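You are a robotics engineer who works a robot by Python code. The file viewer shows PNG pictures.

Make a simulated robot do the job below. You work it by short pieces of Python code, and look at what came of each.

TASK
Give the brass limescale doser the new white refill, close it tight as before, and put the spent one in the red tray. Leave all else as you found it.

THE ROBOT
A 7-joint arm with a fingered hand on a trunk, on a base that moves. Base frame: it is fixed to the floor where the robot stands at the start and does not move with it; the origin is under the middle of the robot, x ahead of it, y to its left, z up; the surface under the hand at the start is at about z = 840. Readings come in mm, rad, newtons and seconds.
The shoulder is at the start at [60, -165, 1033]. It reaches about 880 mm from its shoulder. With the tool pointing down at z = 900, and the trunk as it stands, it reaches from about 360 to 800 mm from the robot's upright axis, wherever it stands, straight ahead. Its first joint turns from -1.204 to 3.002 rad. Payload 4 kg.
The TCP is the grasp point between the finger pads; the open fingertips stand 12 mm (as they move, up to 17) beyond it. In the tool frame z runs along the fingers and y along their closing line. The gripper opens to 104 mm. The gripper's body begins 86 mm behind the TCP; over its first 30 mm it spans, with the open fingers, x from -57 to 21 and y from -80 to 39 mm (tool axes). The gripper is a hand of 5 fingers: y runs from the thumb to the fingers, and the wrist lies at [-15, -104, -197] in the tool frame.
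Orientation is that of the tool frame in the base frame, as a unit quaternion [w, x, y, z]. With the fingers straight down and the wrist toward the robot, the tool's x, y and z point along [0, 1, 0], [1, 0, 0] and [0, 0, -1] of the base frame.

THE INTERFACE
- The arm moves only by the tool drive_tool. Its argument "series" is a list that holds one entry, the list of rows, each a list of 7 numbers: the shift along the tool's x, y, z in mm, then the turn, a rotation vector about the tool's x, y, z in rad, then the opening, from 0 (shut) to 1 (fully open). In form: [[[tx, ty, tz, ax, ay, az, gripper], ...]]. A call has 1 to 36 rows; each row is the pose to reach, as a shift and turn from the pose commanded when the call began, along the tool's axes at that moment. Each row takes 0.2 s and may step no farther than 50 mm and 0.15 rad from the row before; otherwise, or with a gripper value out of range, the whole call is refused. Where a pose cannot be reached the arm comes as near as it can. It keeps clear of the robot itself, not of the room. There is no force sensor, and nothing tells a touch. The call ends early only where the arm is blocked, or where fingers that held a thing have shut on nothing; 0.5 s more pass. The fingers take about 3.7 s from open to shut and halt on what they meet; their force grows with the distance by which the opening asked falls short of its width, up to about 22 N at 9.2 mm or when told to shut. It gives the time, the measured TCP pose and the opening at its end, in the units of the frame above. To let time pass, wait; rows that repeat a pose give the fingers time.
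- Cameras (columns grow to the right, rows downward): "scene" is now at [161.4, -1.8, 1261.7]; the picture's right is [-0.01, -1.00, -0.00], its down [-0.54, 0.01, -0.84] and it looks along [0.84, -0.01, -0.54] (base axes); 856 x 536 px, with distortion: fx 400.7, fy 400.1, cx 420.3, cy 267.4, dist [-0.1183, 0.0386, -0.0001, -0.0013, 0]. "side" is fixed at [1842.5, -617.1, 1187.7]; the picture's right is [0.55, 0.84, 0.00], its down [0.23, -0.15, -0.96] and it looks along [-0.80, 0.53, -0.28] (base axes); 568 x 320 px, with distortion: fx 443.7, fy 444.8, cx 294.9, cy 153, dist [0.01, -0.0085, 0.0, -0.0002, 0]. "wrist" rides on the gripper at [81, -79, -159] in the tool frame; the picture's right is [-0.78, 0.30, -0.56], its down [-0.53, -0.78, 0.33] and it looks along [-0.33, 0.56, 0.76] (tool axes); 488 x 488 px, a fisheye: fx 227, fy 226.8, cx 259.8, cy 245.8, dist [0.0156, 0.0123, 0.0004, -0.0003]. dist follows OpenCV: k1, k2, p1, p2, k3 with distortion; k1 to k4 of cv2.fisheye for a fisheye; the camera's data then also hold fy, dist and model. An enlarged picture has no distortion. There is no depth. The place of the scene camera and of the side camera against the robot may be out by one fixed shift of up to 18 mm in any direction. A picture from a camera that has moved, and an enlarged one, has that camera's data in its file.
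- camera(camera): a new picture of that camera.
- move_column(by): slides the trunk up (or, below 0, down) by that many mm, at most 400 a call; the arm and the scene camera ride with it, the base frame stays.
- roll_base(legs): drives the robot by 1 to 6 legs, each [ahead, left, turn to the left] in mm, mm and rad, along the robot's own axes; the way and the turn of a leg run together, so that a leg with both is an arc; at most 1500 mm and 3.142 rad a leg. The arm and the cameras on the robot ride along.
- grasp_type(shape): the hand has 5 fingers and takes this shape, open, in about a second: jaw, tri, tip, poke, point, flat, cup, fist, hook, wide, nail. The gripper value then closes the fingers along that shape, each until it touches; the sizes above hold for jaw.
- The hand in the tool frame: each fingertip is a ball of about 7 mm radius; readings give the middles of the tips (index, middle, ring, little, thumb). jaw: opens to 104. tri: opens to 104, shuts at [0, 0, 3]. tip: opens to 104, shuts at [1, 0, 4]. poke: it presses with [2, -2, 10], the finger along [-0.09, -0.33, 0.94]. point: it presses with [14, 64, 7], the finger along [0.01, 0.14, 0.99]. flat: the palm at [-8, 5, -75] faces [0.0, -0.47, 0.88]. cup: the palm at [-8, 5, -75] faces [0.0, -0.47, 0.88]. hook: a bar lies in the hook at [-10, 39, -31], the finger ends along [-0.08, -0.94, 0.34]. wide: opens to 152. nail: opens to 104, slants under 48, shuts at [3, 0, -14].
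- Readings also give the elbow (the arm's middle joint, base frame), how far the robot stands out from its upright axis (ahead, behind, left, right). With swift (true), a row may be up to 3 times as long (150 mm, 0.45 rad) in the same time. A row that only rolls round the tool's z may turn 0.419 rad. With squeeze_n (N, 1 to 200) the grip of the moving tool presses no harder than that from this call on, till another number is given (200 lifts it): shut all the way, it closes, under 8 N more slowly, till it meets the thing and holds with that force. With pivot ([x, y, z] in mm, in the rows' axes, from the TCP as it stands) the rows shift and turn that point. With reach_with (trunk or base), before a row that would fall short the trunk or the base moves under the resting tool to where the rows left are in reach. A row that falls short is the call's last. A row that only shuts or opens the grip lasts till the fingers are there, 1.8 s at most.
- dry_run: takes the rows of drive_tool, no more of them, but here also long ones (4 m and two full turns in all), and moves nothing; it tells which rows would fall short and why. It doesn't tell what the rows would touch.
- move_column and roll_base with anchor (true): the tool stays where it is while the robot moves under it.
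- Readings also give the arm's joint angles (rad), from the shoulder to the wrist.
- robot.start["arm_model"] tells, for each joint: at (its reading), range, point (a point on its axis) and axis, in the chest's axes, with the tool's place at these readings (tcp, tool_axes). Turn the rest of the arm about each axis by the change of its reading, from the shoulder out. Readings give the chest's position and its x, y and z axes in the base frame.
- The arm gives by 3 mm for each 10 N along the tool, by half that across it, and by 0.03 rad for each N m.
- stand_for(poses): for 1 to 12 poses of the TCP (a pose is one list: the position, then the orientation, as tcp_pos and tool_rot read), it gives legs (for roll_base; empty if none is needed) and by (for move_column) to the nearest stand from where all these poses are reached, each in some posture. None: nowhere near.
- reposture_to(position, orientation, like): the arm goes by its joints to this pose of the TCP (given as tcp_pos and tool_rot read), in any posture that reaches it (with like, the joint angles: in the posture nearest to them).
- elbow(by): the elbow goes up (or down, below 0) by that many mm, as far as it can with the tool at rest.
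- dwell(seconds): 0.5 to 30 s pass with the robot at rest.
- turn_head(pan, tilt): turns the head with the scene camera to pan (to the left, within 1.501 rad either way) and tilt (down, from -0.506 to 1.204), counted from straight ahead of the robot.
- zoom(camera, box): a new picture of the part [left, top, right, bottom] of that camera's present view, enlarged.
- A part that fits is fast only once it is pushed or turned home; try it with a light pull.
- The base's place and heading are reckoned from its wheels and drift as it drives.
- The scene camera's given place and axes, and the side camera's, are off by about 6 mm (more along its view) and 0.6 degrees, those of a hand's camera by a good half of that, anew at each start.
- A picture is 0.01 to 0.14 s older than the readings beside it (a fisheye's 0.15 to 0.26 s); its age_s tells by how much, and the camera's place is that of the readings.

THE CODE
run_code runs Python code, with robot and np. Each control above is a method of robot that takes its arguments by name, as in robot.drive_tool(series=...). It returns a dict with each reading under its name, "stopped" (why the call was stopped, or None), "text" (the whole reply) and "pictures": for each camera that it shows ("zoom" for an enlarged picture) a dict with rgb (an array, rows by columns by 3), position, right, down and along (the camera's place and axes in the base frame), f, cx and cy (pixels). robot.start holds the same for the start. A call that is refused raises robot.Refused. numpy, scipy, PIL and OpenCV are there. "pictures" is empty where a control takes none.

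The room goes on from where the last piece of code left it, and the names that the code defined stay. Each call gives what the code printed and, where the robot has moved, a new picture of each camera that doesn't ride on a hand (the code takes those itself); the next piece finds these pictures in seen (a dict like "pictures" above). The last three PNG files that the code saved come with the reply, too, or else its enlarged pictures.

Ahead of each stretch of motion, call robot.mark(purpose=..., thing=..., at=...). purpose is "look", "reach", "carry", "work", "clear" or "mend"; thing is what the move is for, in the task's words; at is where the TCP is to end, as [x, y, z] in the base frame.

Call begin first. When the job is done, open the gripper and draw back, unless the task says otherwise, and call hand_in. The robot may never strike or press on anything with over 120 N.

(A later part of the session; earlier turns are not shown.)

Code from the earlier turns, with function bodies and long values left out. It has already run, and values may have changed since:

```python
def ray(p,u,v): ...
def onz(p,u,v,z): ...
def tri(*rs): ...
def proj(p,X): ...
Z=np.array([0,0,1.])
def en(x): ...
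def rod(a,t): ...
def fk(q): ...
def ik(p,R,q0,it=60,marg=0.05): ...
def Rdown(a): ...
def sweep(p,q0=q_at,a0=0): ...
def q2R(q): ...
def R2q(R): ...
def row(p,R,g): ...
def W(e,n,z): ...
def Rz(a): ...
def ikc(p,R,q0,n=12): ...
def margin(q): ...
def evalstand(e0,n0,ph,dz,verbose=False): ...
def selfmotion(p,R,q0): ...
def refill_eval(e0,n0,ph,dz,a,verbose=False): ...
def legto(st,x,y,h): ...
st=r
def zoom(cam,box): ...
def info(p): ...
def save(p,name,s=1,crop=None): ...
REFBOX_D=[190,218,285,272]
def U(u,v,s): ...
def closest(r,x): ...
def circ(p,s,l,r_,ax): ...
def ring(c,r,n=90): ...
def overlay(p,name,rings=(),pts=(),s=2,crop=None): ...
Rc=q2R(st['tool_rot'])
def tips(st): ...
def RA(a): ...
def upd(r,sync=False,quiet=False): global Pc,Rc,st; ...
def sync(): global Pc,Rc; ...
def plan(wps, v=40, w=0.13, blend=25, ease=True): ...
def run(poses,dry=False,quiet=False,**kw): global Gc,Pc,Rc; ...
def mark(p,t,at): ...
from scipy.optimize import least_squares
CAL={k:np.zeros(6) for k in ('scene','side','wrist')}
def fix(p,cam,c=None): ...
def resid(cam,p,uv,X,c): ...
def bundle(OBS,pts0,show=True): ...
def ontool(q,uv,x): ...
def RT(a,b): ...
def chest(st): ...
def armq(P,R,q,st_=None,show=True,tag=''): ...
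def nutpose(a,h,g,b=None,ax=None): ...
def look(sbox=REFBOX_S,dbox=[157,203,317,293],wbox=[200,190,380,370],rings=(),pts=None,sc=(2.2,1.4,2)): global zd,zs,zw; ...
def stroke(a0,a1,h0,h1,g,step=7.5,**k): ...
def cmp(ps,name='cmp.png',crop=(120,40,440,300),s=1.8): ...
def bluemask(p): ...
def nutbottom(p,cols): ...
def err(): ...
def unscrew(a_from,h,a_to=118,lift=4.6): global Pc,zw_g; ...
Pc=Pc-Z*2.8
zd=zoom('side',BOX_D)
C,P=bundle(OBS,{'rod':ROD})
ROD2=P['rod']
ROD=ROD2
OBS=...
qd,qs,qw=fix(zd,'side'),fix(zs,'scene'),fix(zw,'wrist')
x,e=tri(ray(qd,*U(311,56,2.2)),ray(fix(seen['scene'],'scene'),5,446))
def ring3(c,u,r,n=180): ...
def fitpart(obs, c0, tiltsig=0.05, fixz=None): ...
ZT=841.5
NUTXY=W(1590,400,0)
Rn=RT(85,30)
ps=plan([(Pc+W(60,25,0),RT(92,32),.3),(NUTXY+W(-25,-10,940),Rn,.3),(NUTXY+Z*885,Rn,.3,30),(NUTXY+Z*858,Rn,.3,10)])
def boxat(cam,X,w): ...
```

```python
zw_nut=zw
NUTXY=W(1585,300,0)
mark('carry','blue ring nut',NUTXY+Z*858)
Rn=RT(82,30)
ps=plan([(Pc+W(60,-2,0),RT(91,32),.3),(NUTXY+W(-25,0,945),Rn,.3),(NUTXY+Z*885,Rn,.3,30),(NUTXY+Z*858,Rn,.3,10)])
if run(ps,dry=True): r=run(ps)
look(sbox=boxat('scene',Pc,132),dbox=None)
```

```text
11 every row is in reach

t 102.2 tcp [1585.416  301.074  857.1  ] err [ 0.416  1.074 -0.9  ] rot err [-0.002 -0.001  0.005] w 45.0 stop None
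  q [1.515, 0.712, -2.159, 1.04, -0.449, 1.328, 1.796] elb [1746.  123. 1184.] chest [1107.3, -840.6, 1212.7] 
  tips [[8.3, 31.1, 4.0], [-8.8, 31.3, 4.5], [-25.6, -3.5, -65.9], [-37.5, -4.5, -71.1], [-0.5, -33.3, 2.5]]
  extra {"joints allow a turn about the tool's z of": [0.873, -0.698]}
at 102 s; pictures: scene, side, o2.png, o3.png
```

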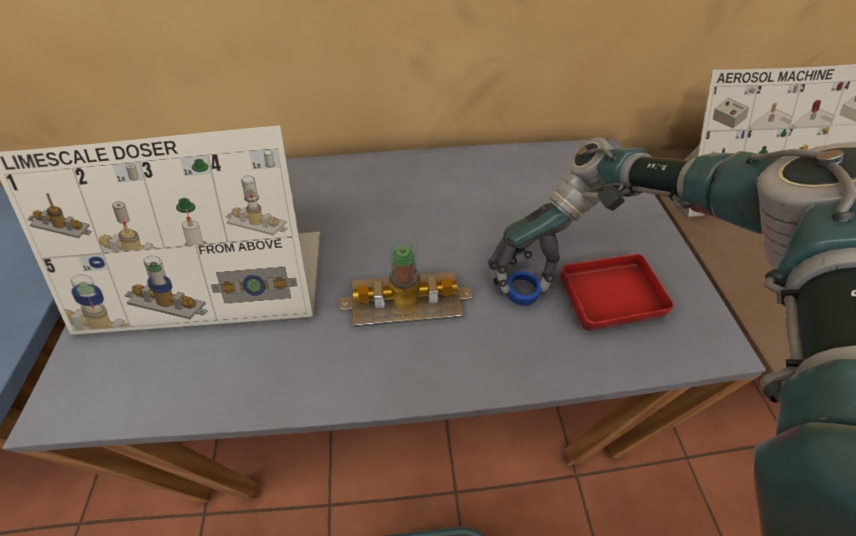

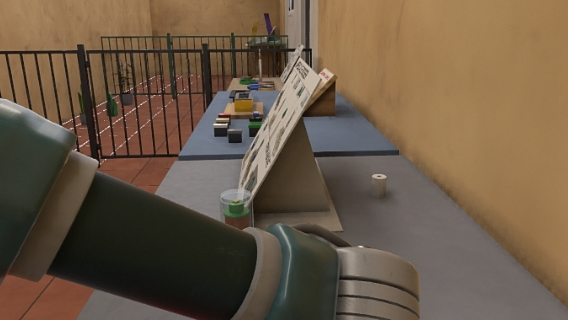

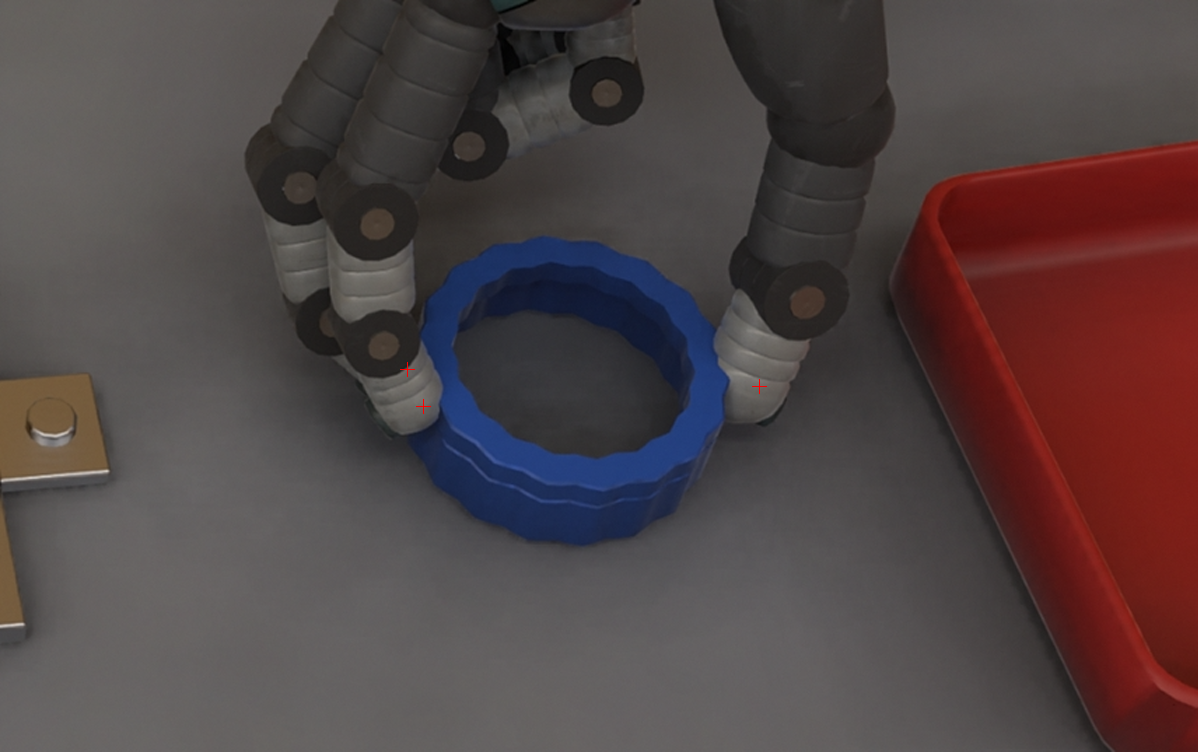

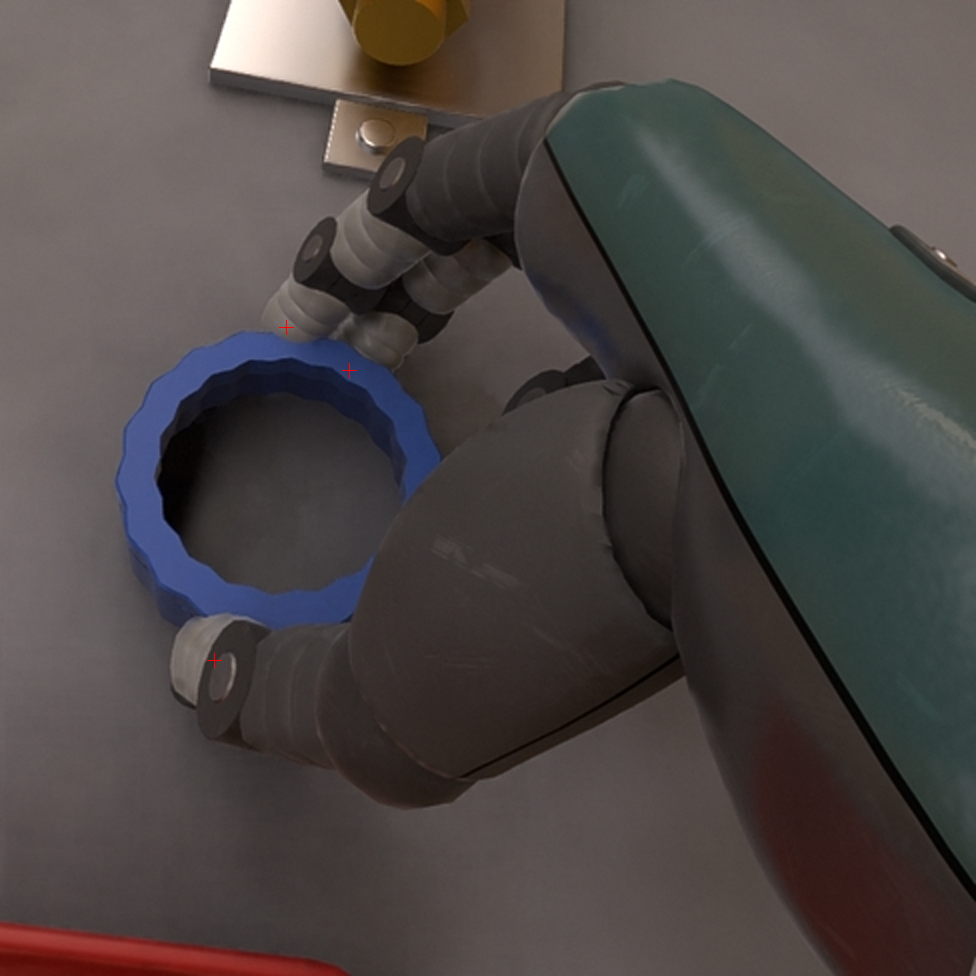

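```python
NUTPOSE=(Pc.copy(),Rc.copy())
def vp(a,X,g,gy=0.4):
    R=RA(a);return (np.array(X)-R@np.array([-0.3,gy,3.7]),R,g)
mark('clear','blue ring nut',Pc+Z*40)
r=run([(Pc,Rc,.56),(Pc,Rc,.67),(Pc+Z*8,Rc,.67),(Pc+Z*30,Rc,.67)],quiet=True)
mark('reach','clear cup',ROD-Z*6)
ps=plan([(Pc+W(-30,0,75),RT(85,20),.66),vp(90,ROD+W(70,0,45),.64),vp(90,ROD+Z*35,.62)+(30,),vp(90,ROD-Z*10,.6)+(16,)])
if run(ps,dry=True): r=run(ps)
look(sbox=[330,205,482,315],dbox=[137,150,337,290],rings=[(ROD+Z*8.8,19.3)])
```

```text
12 every row is in reach

t 107.6 tcp [1383.995  305.132  964.7  ] err [-1.938 -2.262  0.888] rot err [-0.001  0.003  0.003] w 63.1 stop None
  q [1.857, 0.618, -2.115, 1.705, -0.822, 0.696, 2.203] elb [1725.  135. 1283.] chest [1105.9, -839.6, 1210.4] 
  tips [[9.1, 38.9, 3.8], [-8.8, 38.8, 3.9], [-24.9, -7.1, -56.1], [-36.3, -8.1, -62.5], [-0.2, -39.4, 2.2]]
  extra {"joints allow a turn about the tool's z of": [0.524, -5.585]}
at 108 s; pictures: scene, side, o1.png, o2.png, o3.png
```

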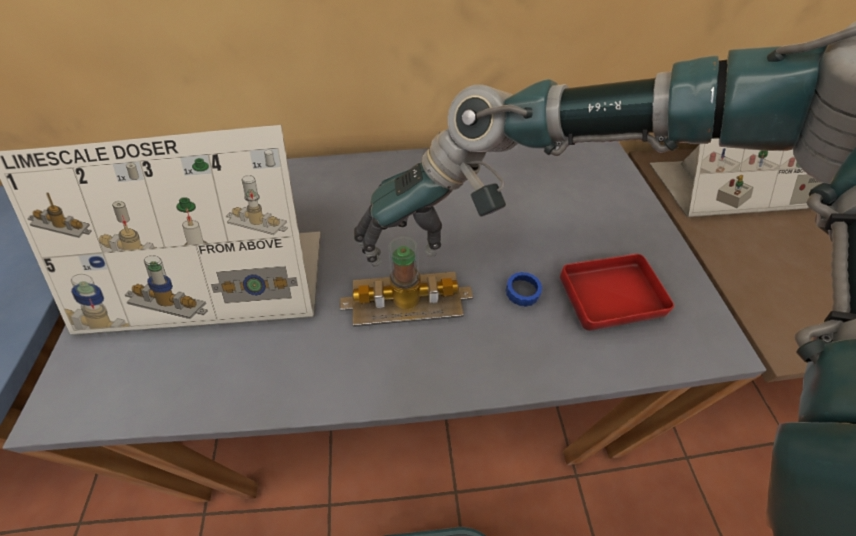

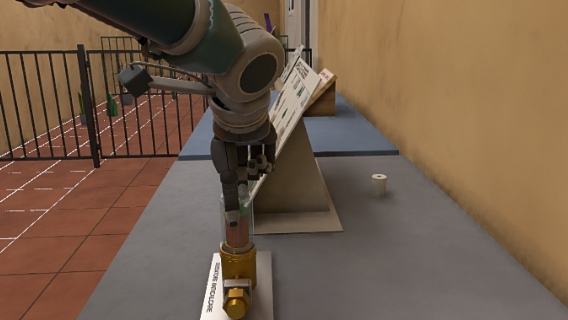

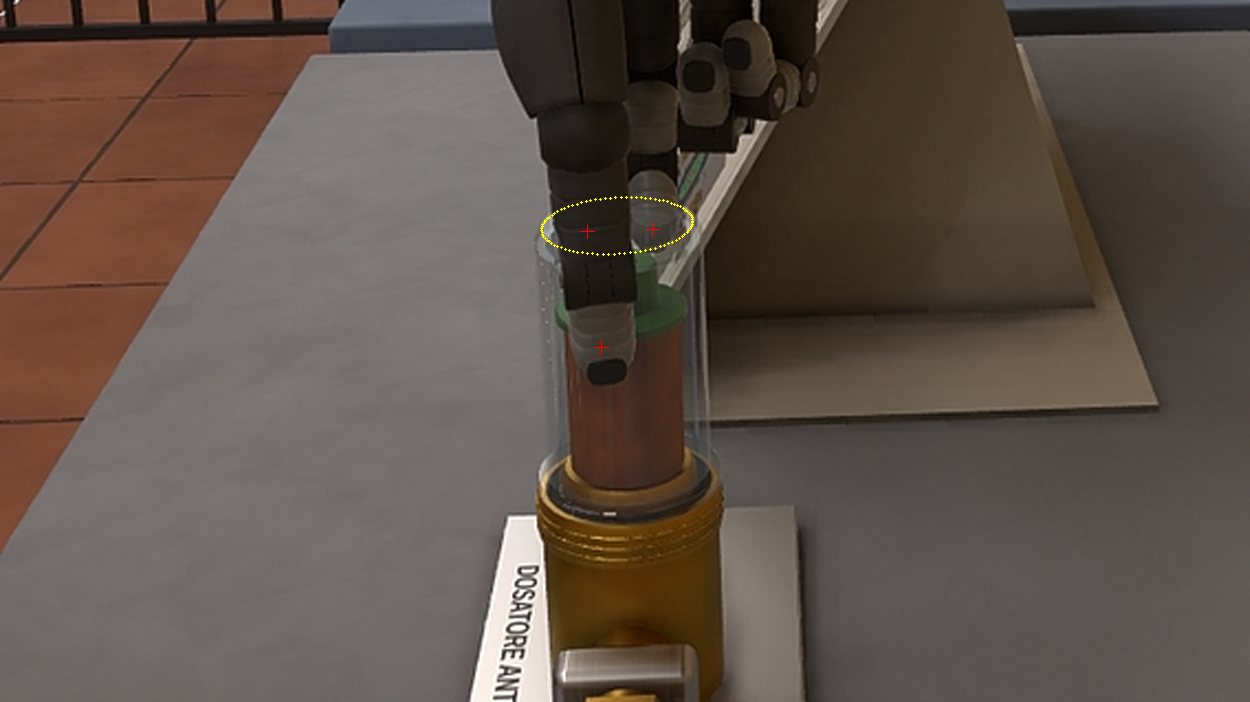

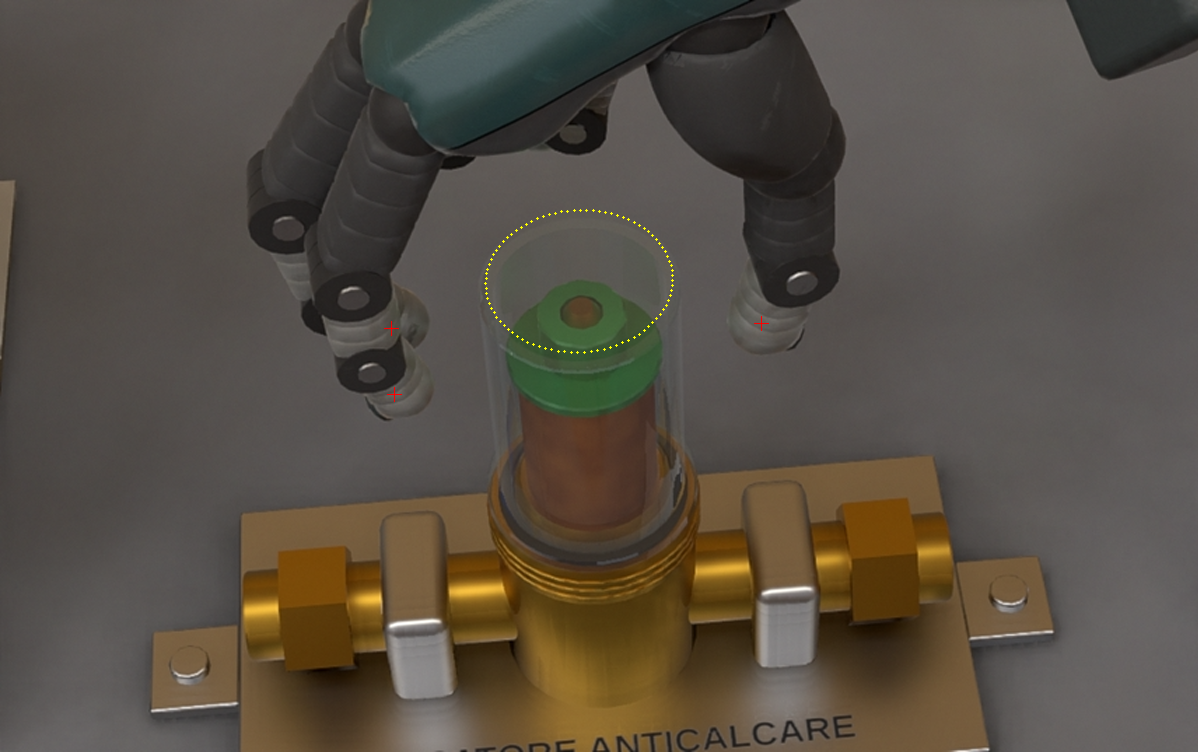

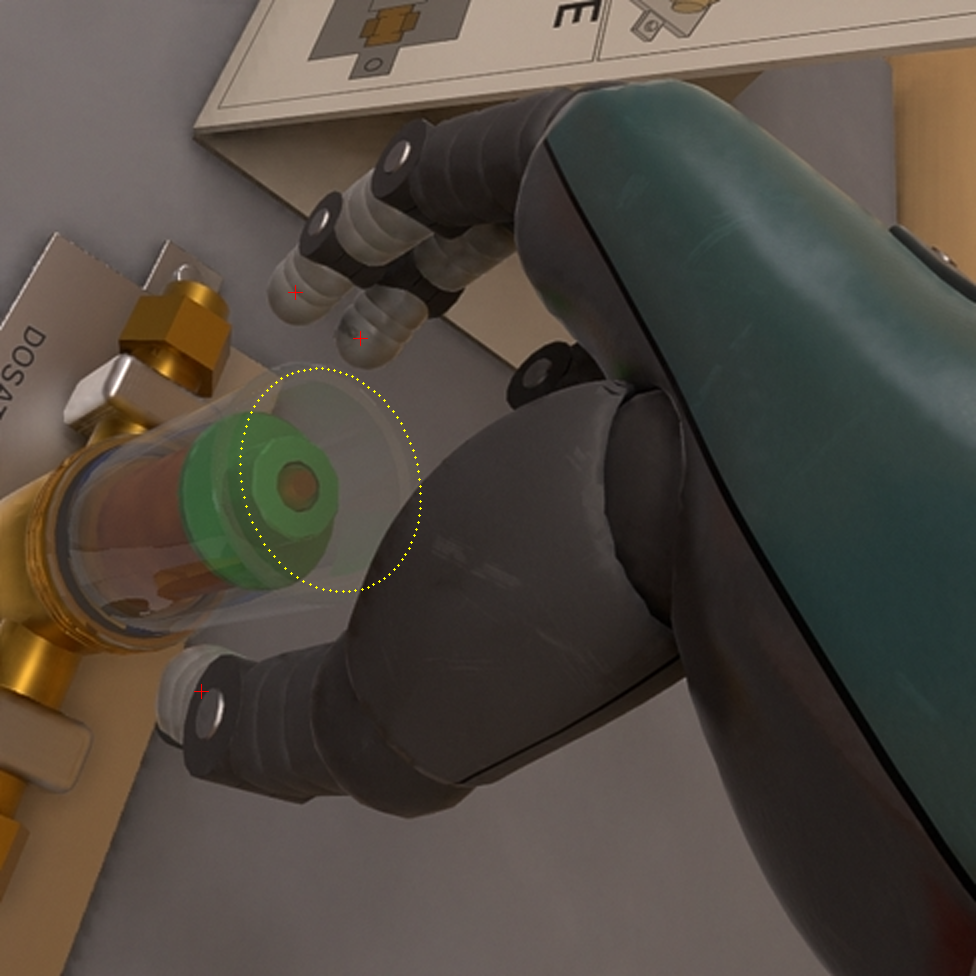

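```python
T=tips(st)
OBS+=[('scene',zs,U(767,316,1.4),T[4],1.2),('scene',zs,U(399,387,1.4),T[0],1.2),('side',zd,U(604,349,2.2),T[4],1.2),('side',zd,U(655,234,2.2),T[1],1.2),
('wrist',zw,U(298,294,2),T[0],.5),('wrist',zw,U(366,337,2),T[1],.5),('wrist',zw,U(302,485,2),'rod',.9),('scene',zs,U(581,308,1.4),'rod',.7)]
Pc=Pc+W(-.9,-1.0,.5)
mark('work','clear cup',ROD+Z*70)
r=run([vp(90,ROD-Z*10,.48),vp(90,ROD-Z*10,.2)]+[vp(90,ROD+Z*(-10+d),.2) for d in (2,5,9,14,20)])
look(sbox=[330,205,482,315],dbox=[137,150,337,290],rings=[(ROD+Z*28.8,19.3)])
```

```text
t 110.6 tcp [1386.853  307.402  982.7  ] err [ 0.92   0.008 -1.112] rot err [-0.001  0.003  0.003] w 30.7 stop None
  q [1.887, 0.623, -2.1, 1.7, -0.805, 0.733, 2.21] elb [1723.  131. 1290.] chest [1105.9, -839.7, 1210.4] 
  tips [[8.6, 22.6, 3.4], [-10.4, 22.5, 3.8], [-24.7, -4.7, -65.4], [-37.9, -5.0, -71.0], [0.1, -26.0, 3.2]]
  extra {"joints allow a turn about the tool's z of": [0.524, -5.585]}
at 111 s; pictures: scene, side, o1.png, o2.png, o3.png
```

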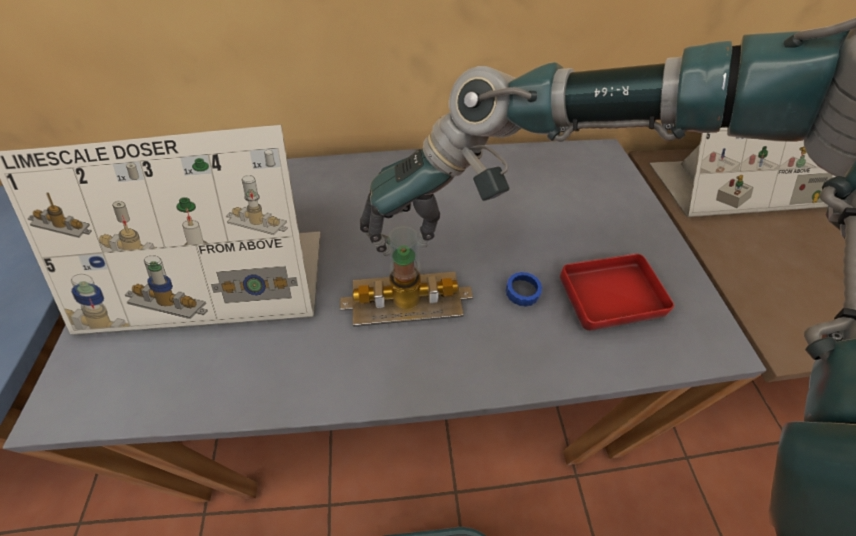

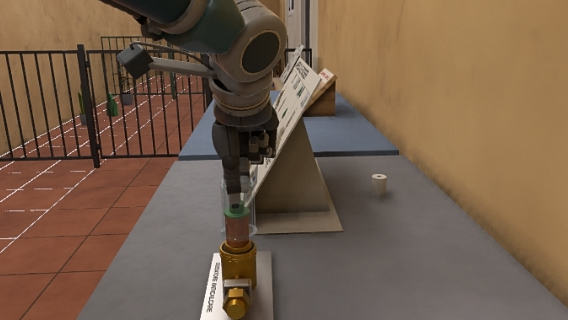

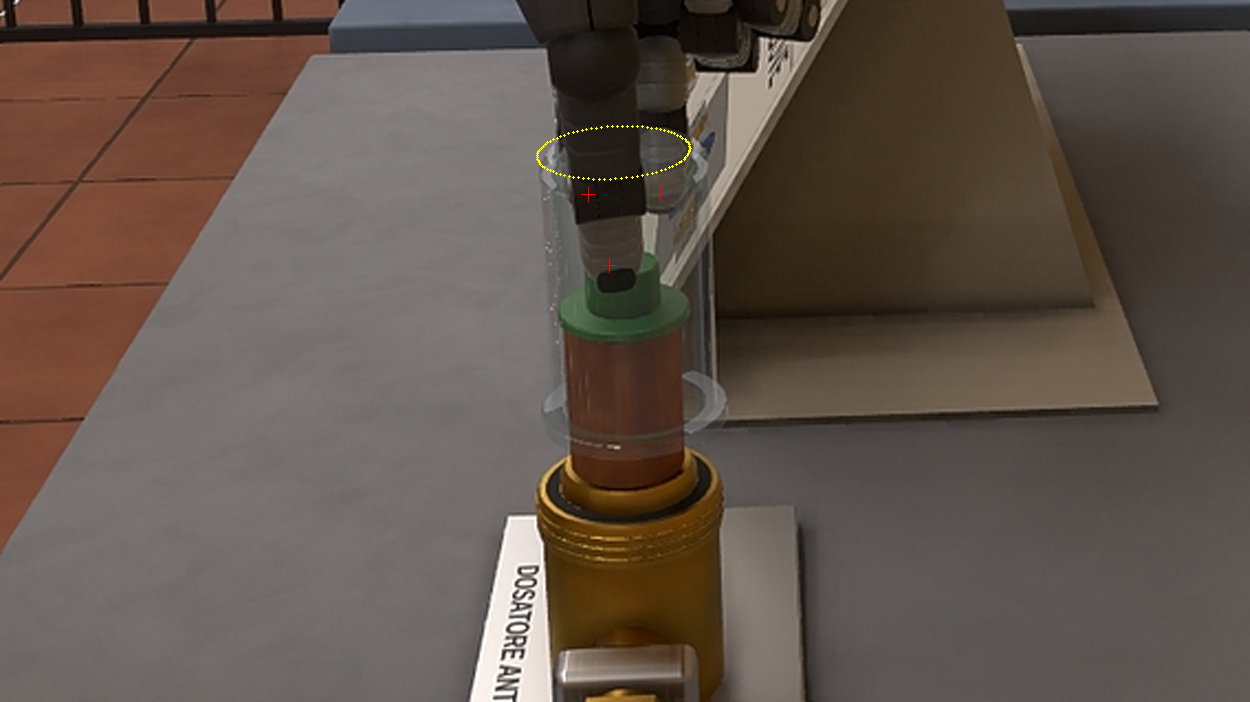

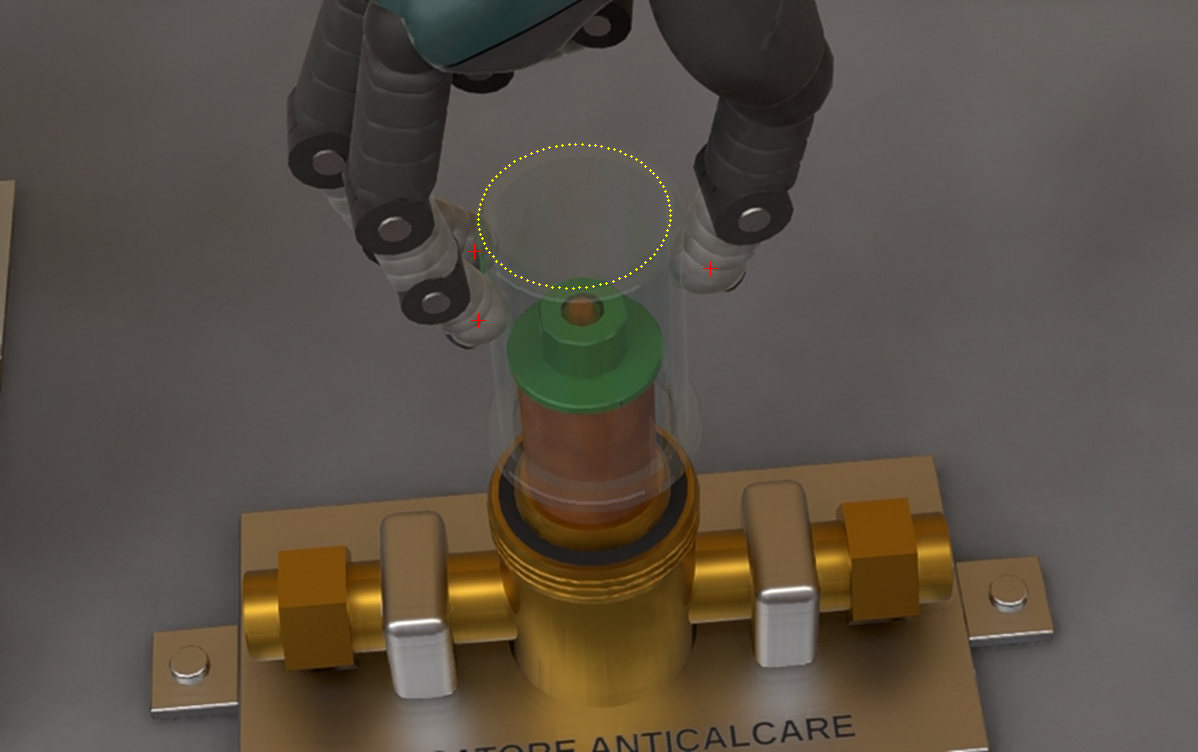

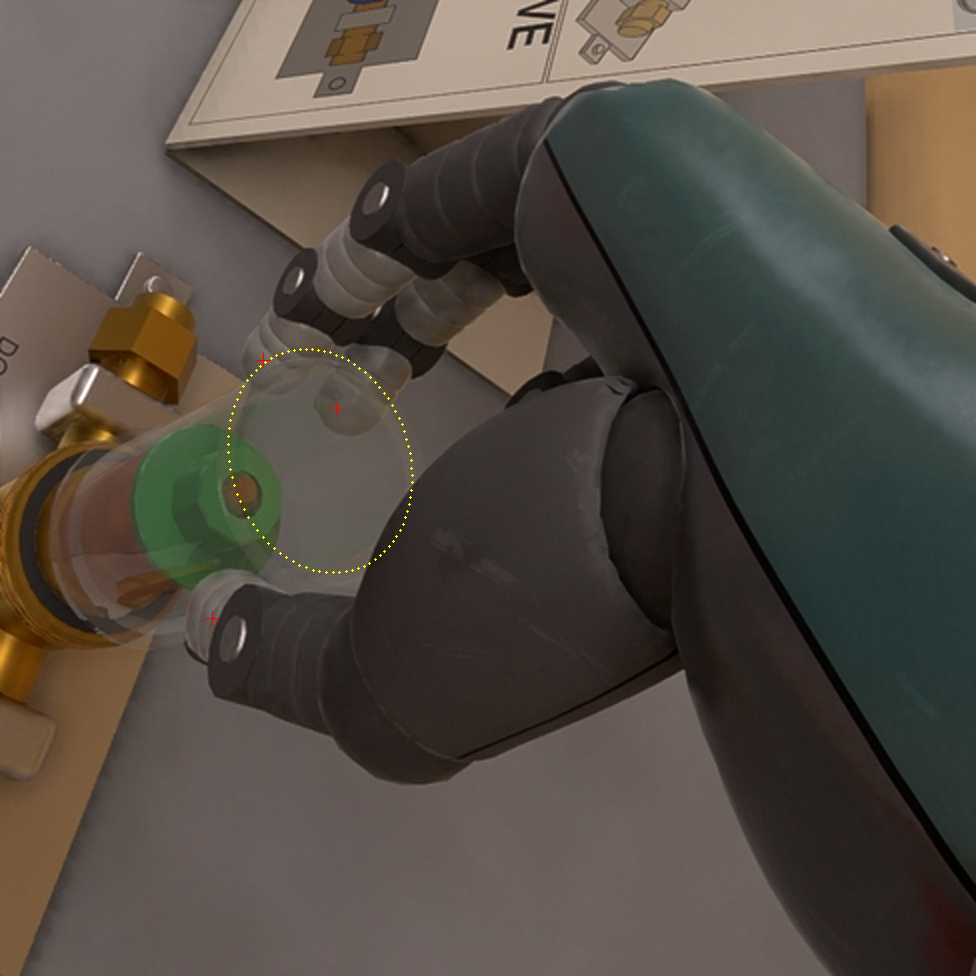

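```python
qd=fix(zd,'side')
print('oring',circ(qd,2.2,(547,492),(712,483),ROD),'seat',circ(qd,2.2,(565,468),(690,462),ROD))
CUPXY=W(1495,180,0)
mark('carry','clear cup',CUPXY+Z*900)
o=W(-1.2,-2.0,0)
ps=[vp(90,ROD+o+Z*14,.2)]+[vp(90,ROD+o+Z*z_,.2) for z_ in (22,32,42,52,62,72)]
r=run(ps)
look(sbox=[330,185,482,315],dbox=[137,130,337,290],rings=[(ROD+Z*90.8,19.3),(ROD+Z*17.3,24)])
```

```text
oring (np.float64(-66.8), np.float64(43.8), 0.13) seat (np.float64(-60.1), np.float64(33.1), 0.25)
t 112.5 tcp [1384.384  305.461 1044.7  ] err [-0.349  0.068 -1.112] rot err [-0.001  0.003  0.003] w 30.7 stop None
  q [1.995, 0.641, -2.058, 1.712, -0.761, 0.831, 2.26] elb [1730.  120. 1320.] chest [1105.9, -839.8, 1210.4] 
  tips [[8.6, 22.6, 3.4], [-10.4, 22.5, 3.8], [-24.7, -4.7, -65.4], [-37.9, -5.0, -71.0], [0.1, -26.0, 3.2]]
  extra {"joints allow a turn about the tool's z of": [0.524, -5.585]}
at 112 s; pictures: scene, side, o1.png, o2.png, o3.png
```

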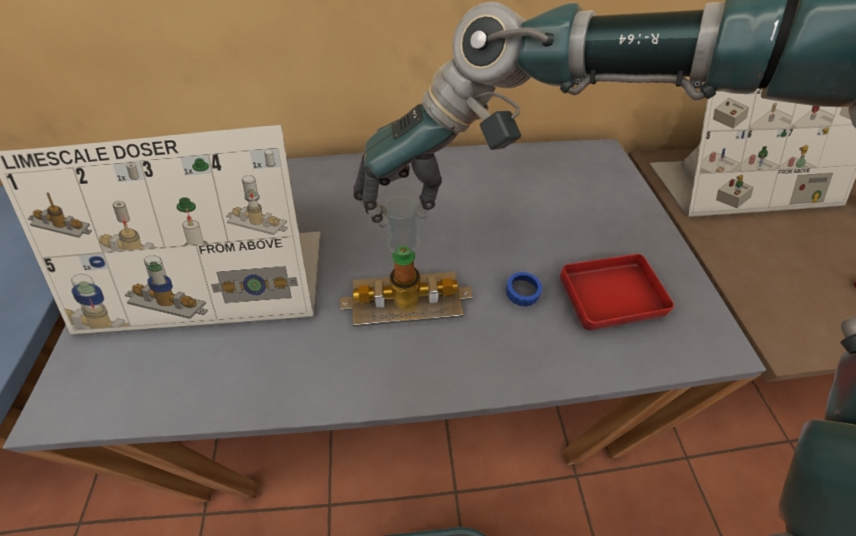

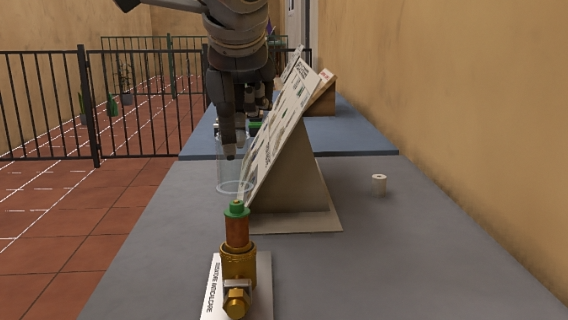

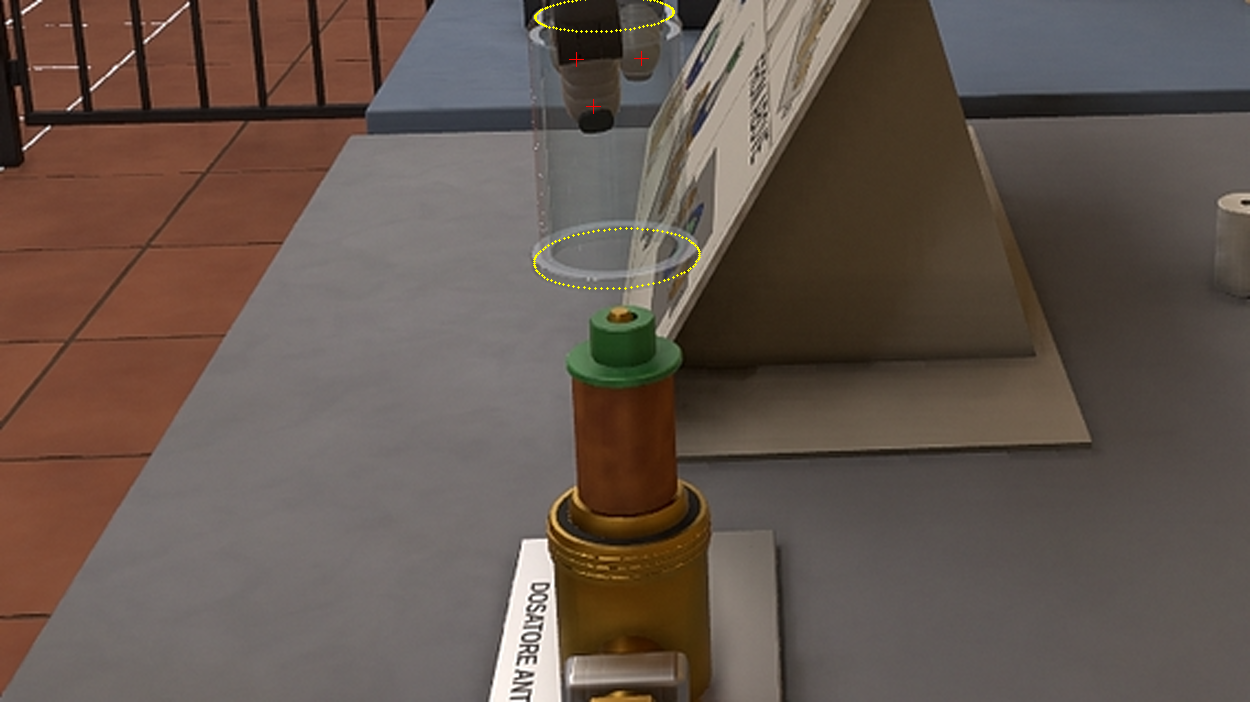

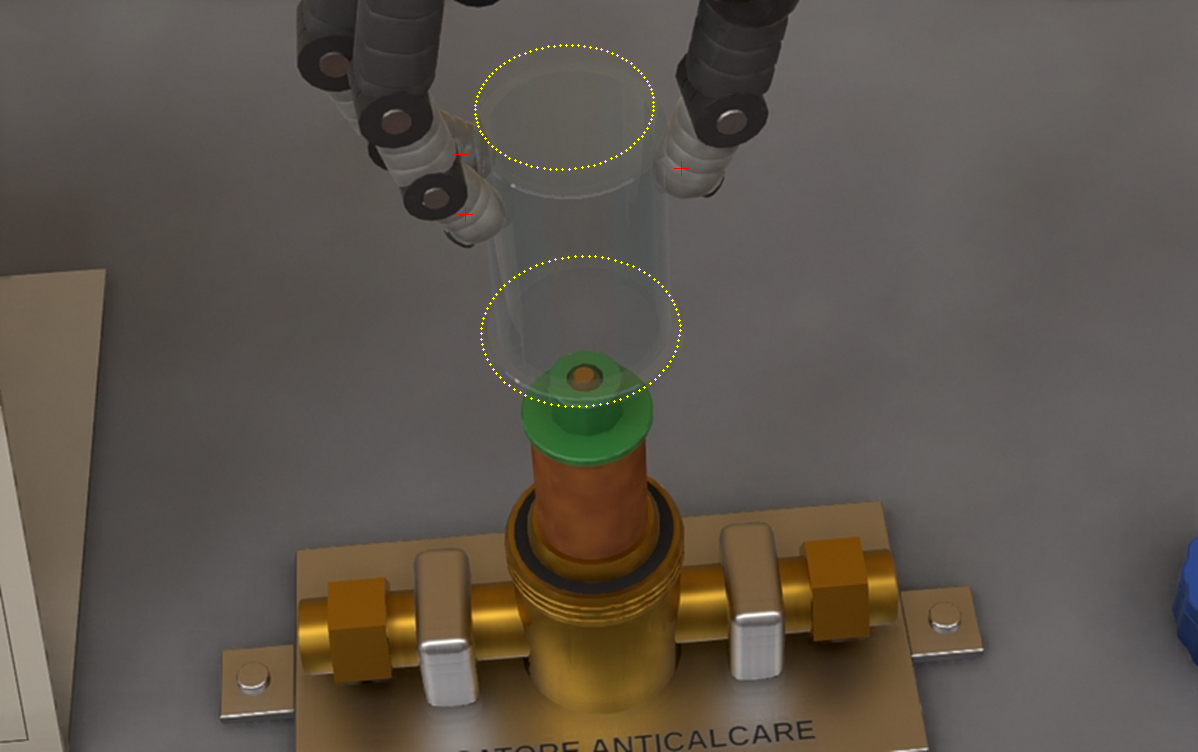

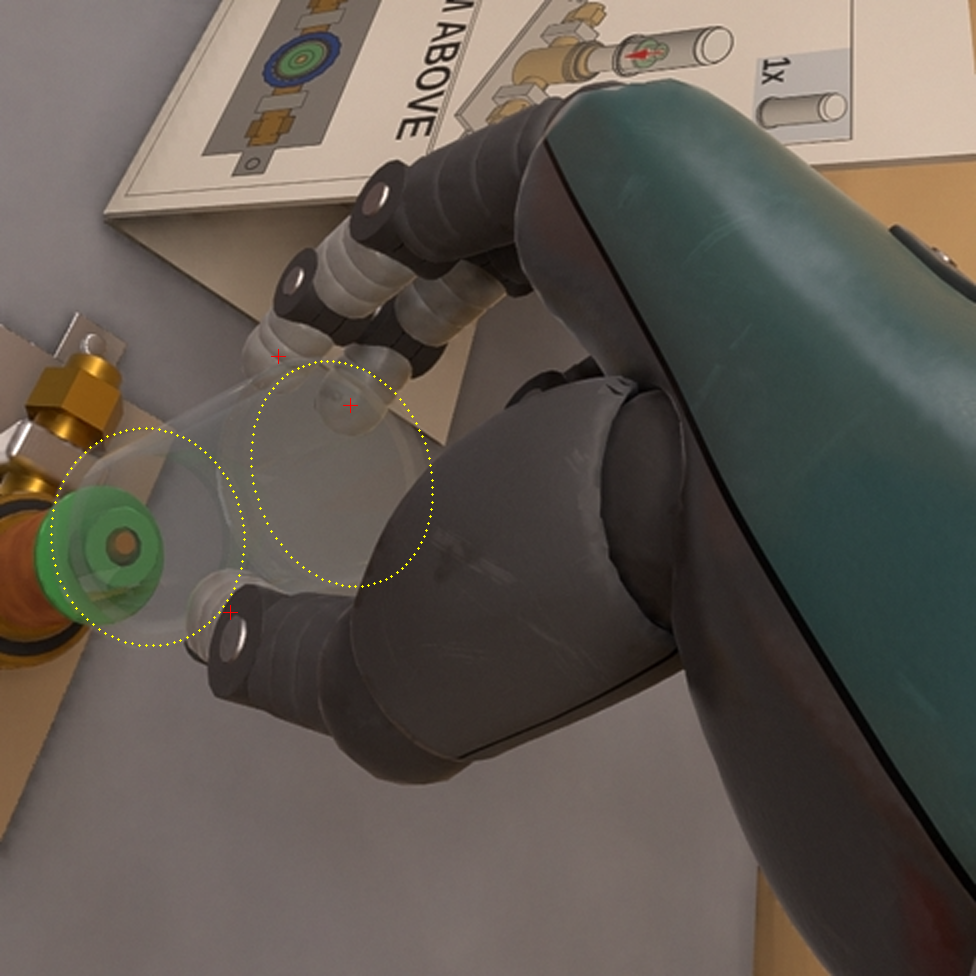

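```python
rr=robot.zoom(camera='wrist',box=[200,190,380,370]);print(rr['text'])
Rt=q2R(st['tool_rot']);print(Rt.T@(rr['pictures']['zoom']['position']-np.array(st['tcp_pos'])))
zw_cup=zw;zd_cup=zd;zs_cup=zs
ps=plan([(Pc+W(35,-45,0),RA(90),.2),(CUPXY+W(-8,8,970),RA(90),.2),(CUPXY+Z*920,RA(90),.2,28),(CUPXY+Z*899.2,RA(90),.2,9)])
if run(ps,dry=True): r=run(ps)
look(sbox=boxat('scene',Pc-Z*25,132),dbox=None,wbox=[180,190,380,390],rings=[(CUPXY+W(.8,2.2,ZT),24)])
print(q2R(st['tool_rot']).T@(zw['position']-np.array(st['tcp_pos'])))
```

```text
2.27 times; it has an f, cx and cy of its own
[  81.842  -79.002 -158.759]
10 every row is in reach

t 114.8 tcp [1496.002  180.622  898.3  ] err [ 1.002  0.622 -0.9  ] rot err [-0.001  0.003  0.003] w 29.7 stop None
  q [1.735, 1.103, -2.159, 2.112, -1.201, 0.66, 2.236] elb [1833.   24. 1230.] chest [1107.1, -840.8, 1214.6] 
  tips [[8.6, 22.6, 3.4], [-7.0, 23.5, 3.9], [-24.7, -3.6, -65.7], [-37.9, -5.0, -71.0], [0.5, -27.0, 2.7]]
  extra {"joints allow a turn about the tool's z of": [0.349, -5.585]}
[  81.156  -77.134 -160.755]
at 115 s; pictures: scene, side, o2.png, o3.png
```

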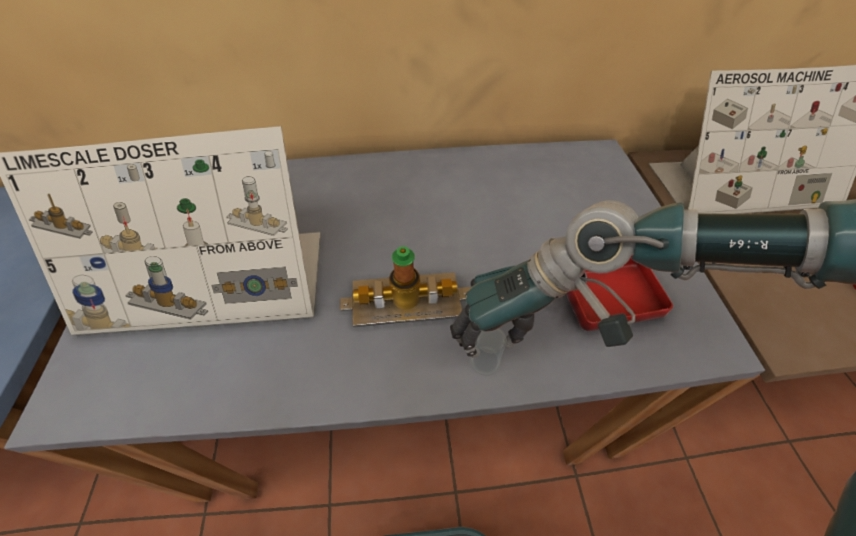

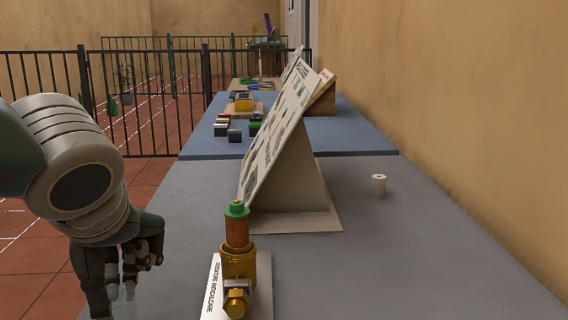

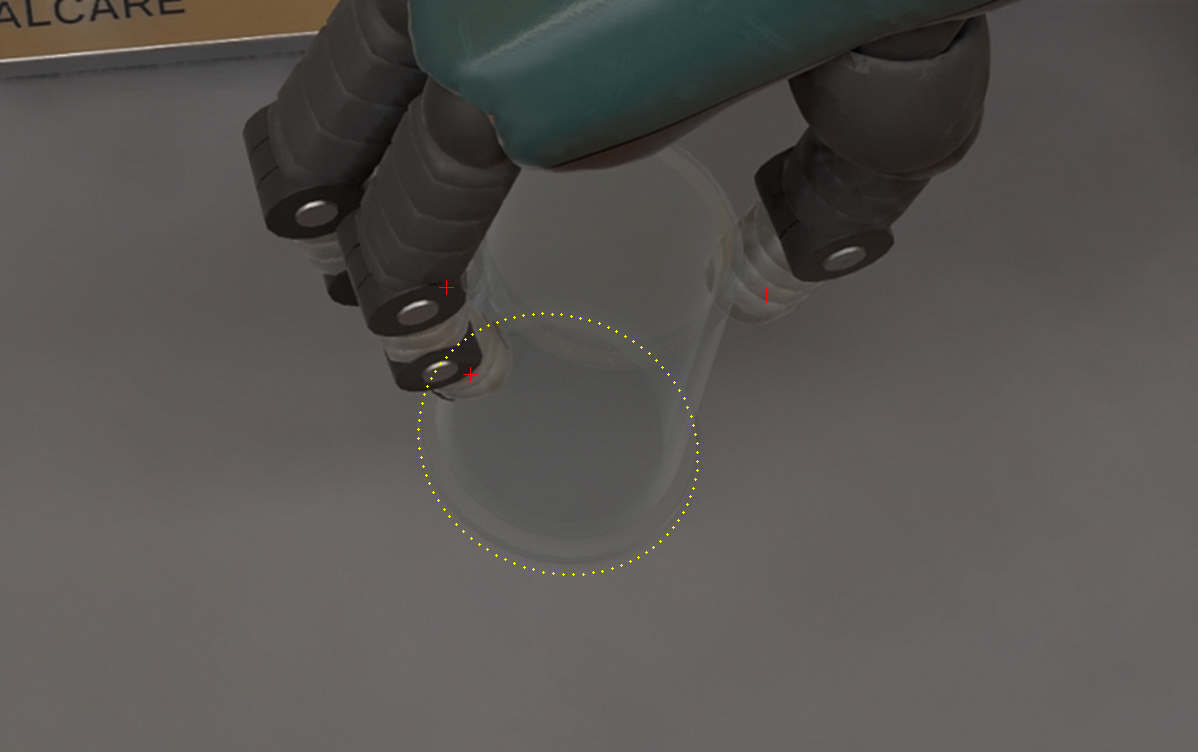

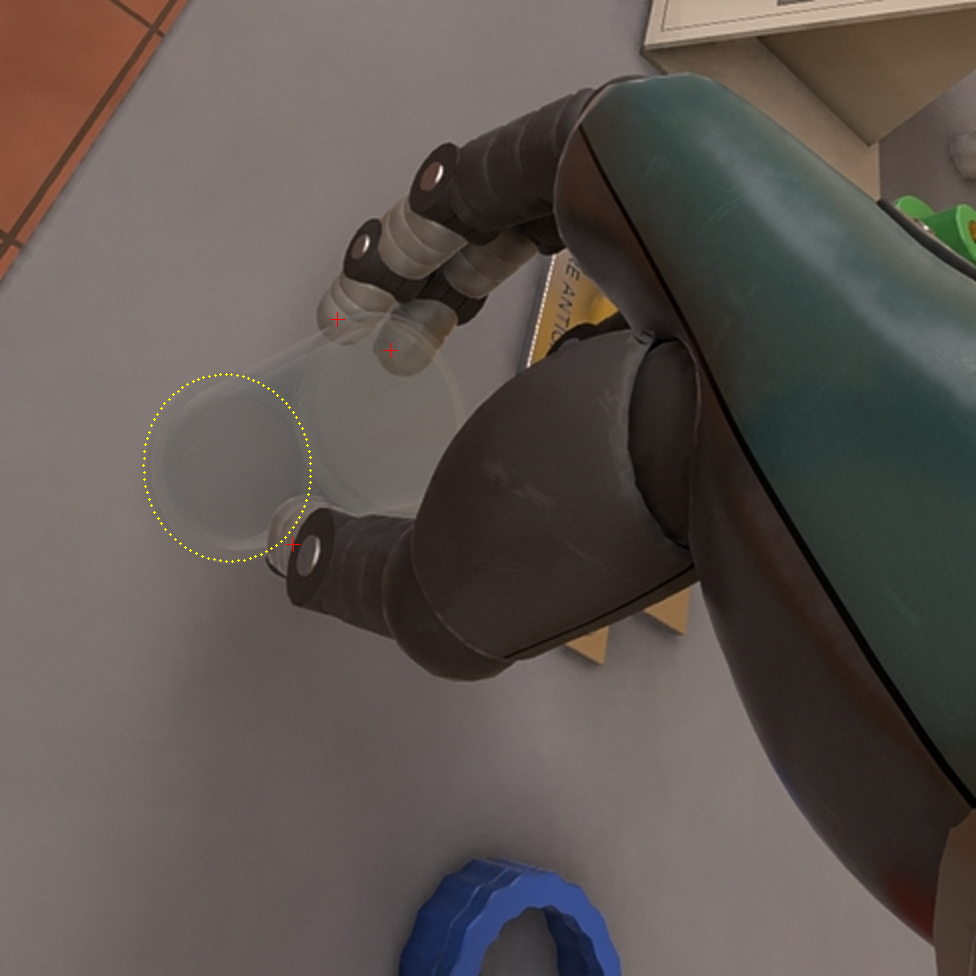

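```python
CUPPOSE=(Pc.copy(),Rc.copy())
refRet=zoom('side',[190,185,285,239])
mark('clear','clear cup',Pc+Z*40)
r=run([(Pc,Rc,.42),(Pc,Rc,.54),(Pc+Z*10,Rc,.54),(Pc+Z*38,Rc,.54)],quiet=True)
mark('reach','green retainer',ROD-Z*1.5)
RETXY=ROD+W(0.2,.7,0)
ps=plan([(Pc+W(-15,18,50),RA(90),.5),vp(90,RETXY+W(15,-18,26),.38,1),vp(90,RETXY+Z*18,.33,1)+(25,),vp(90,RETXY-Z*4.3,.31,1)+(10,)])
if run(ps,dry=True): r=run(ps)
look(sbox=[340,212,472,294],dbox=[190,185,285,239],rings=[(RETXY-Z*2.2,9.5),(RETXY-Z*14.3,17),(RETXY-Z*14.3,9.5)])
```

```text
9 every row is in reach

t 119.5 tcp [1385.824  308.432  968.7  ] err [-0.908  0.339 -0.812] rot err [-0.001  0.003  0.003] w 34.0 stop None
  q [1.761, 0.66, -1.965, 1.693, -0.956, 0.785, 2.283] elb [1733.  132. 1256.] chest [1106.5, -840.1, 1211.8] 
  tips [[7.6, 23.3, 3.5], [-9.0, 23.7, 3.9], [-24.4, -6.8, -55.8], [-35.6, -8.1, -62.1], [-0.3, -24.0, 3.5]]
  extra {"joints allow a turn about the tool's z of": [0.524, -5.585]}
at 119 s; pictures: scene, side, o1.png, o2.png, o3.png
```

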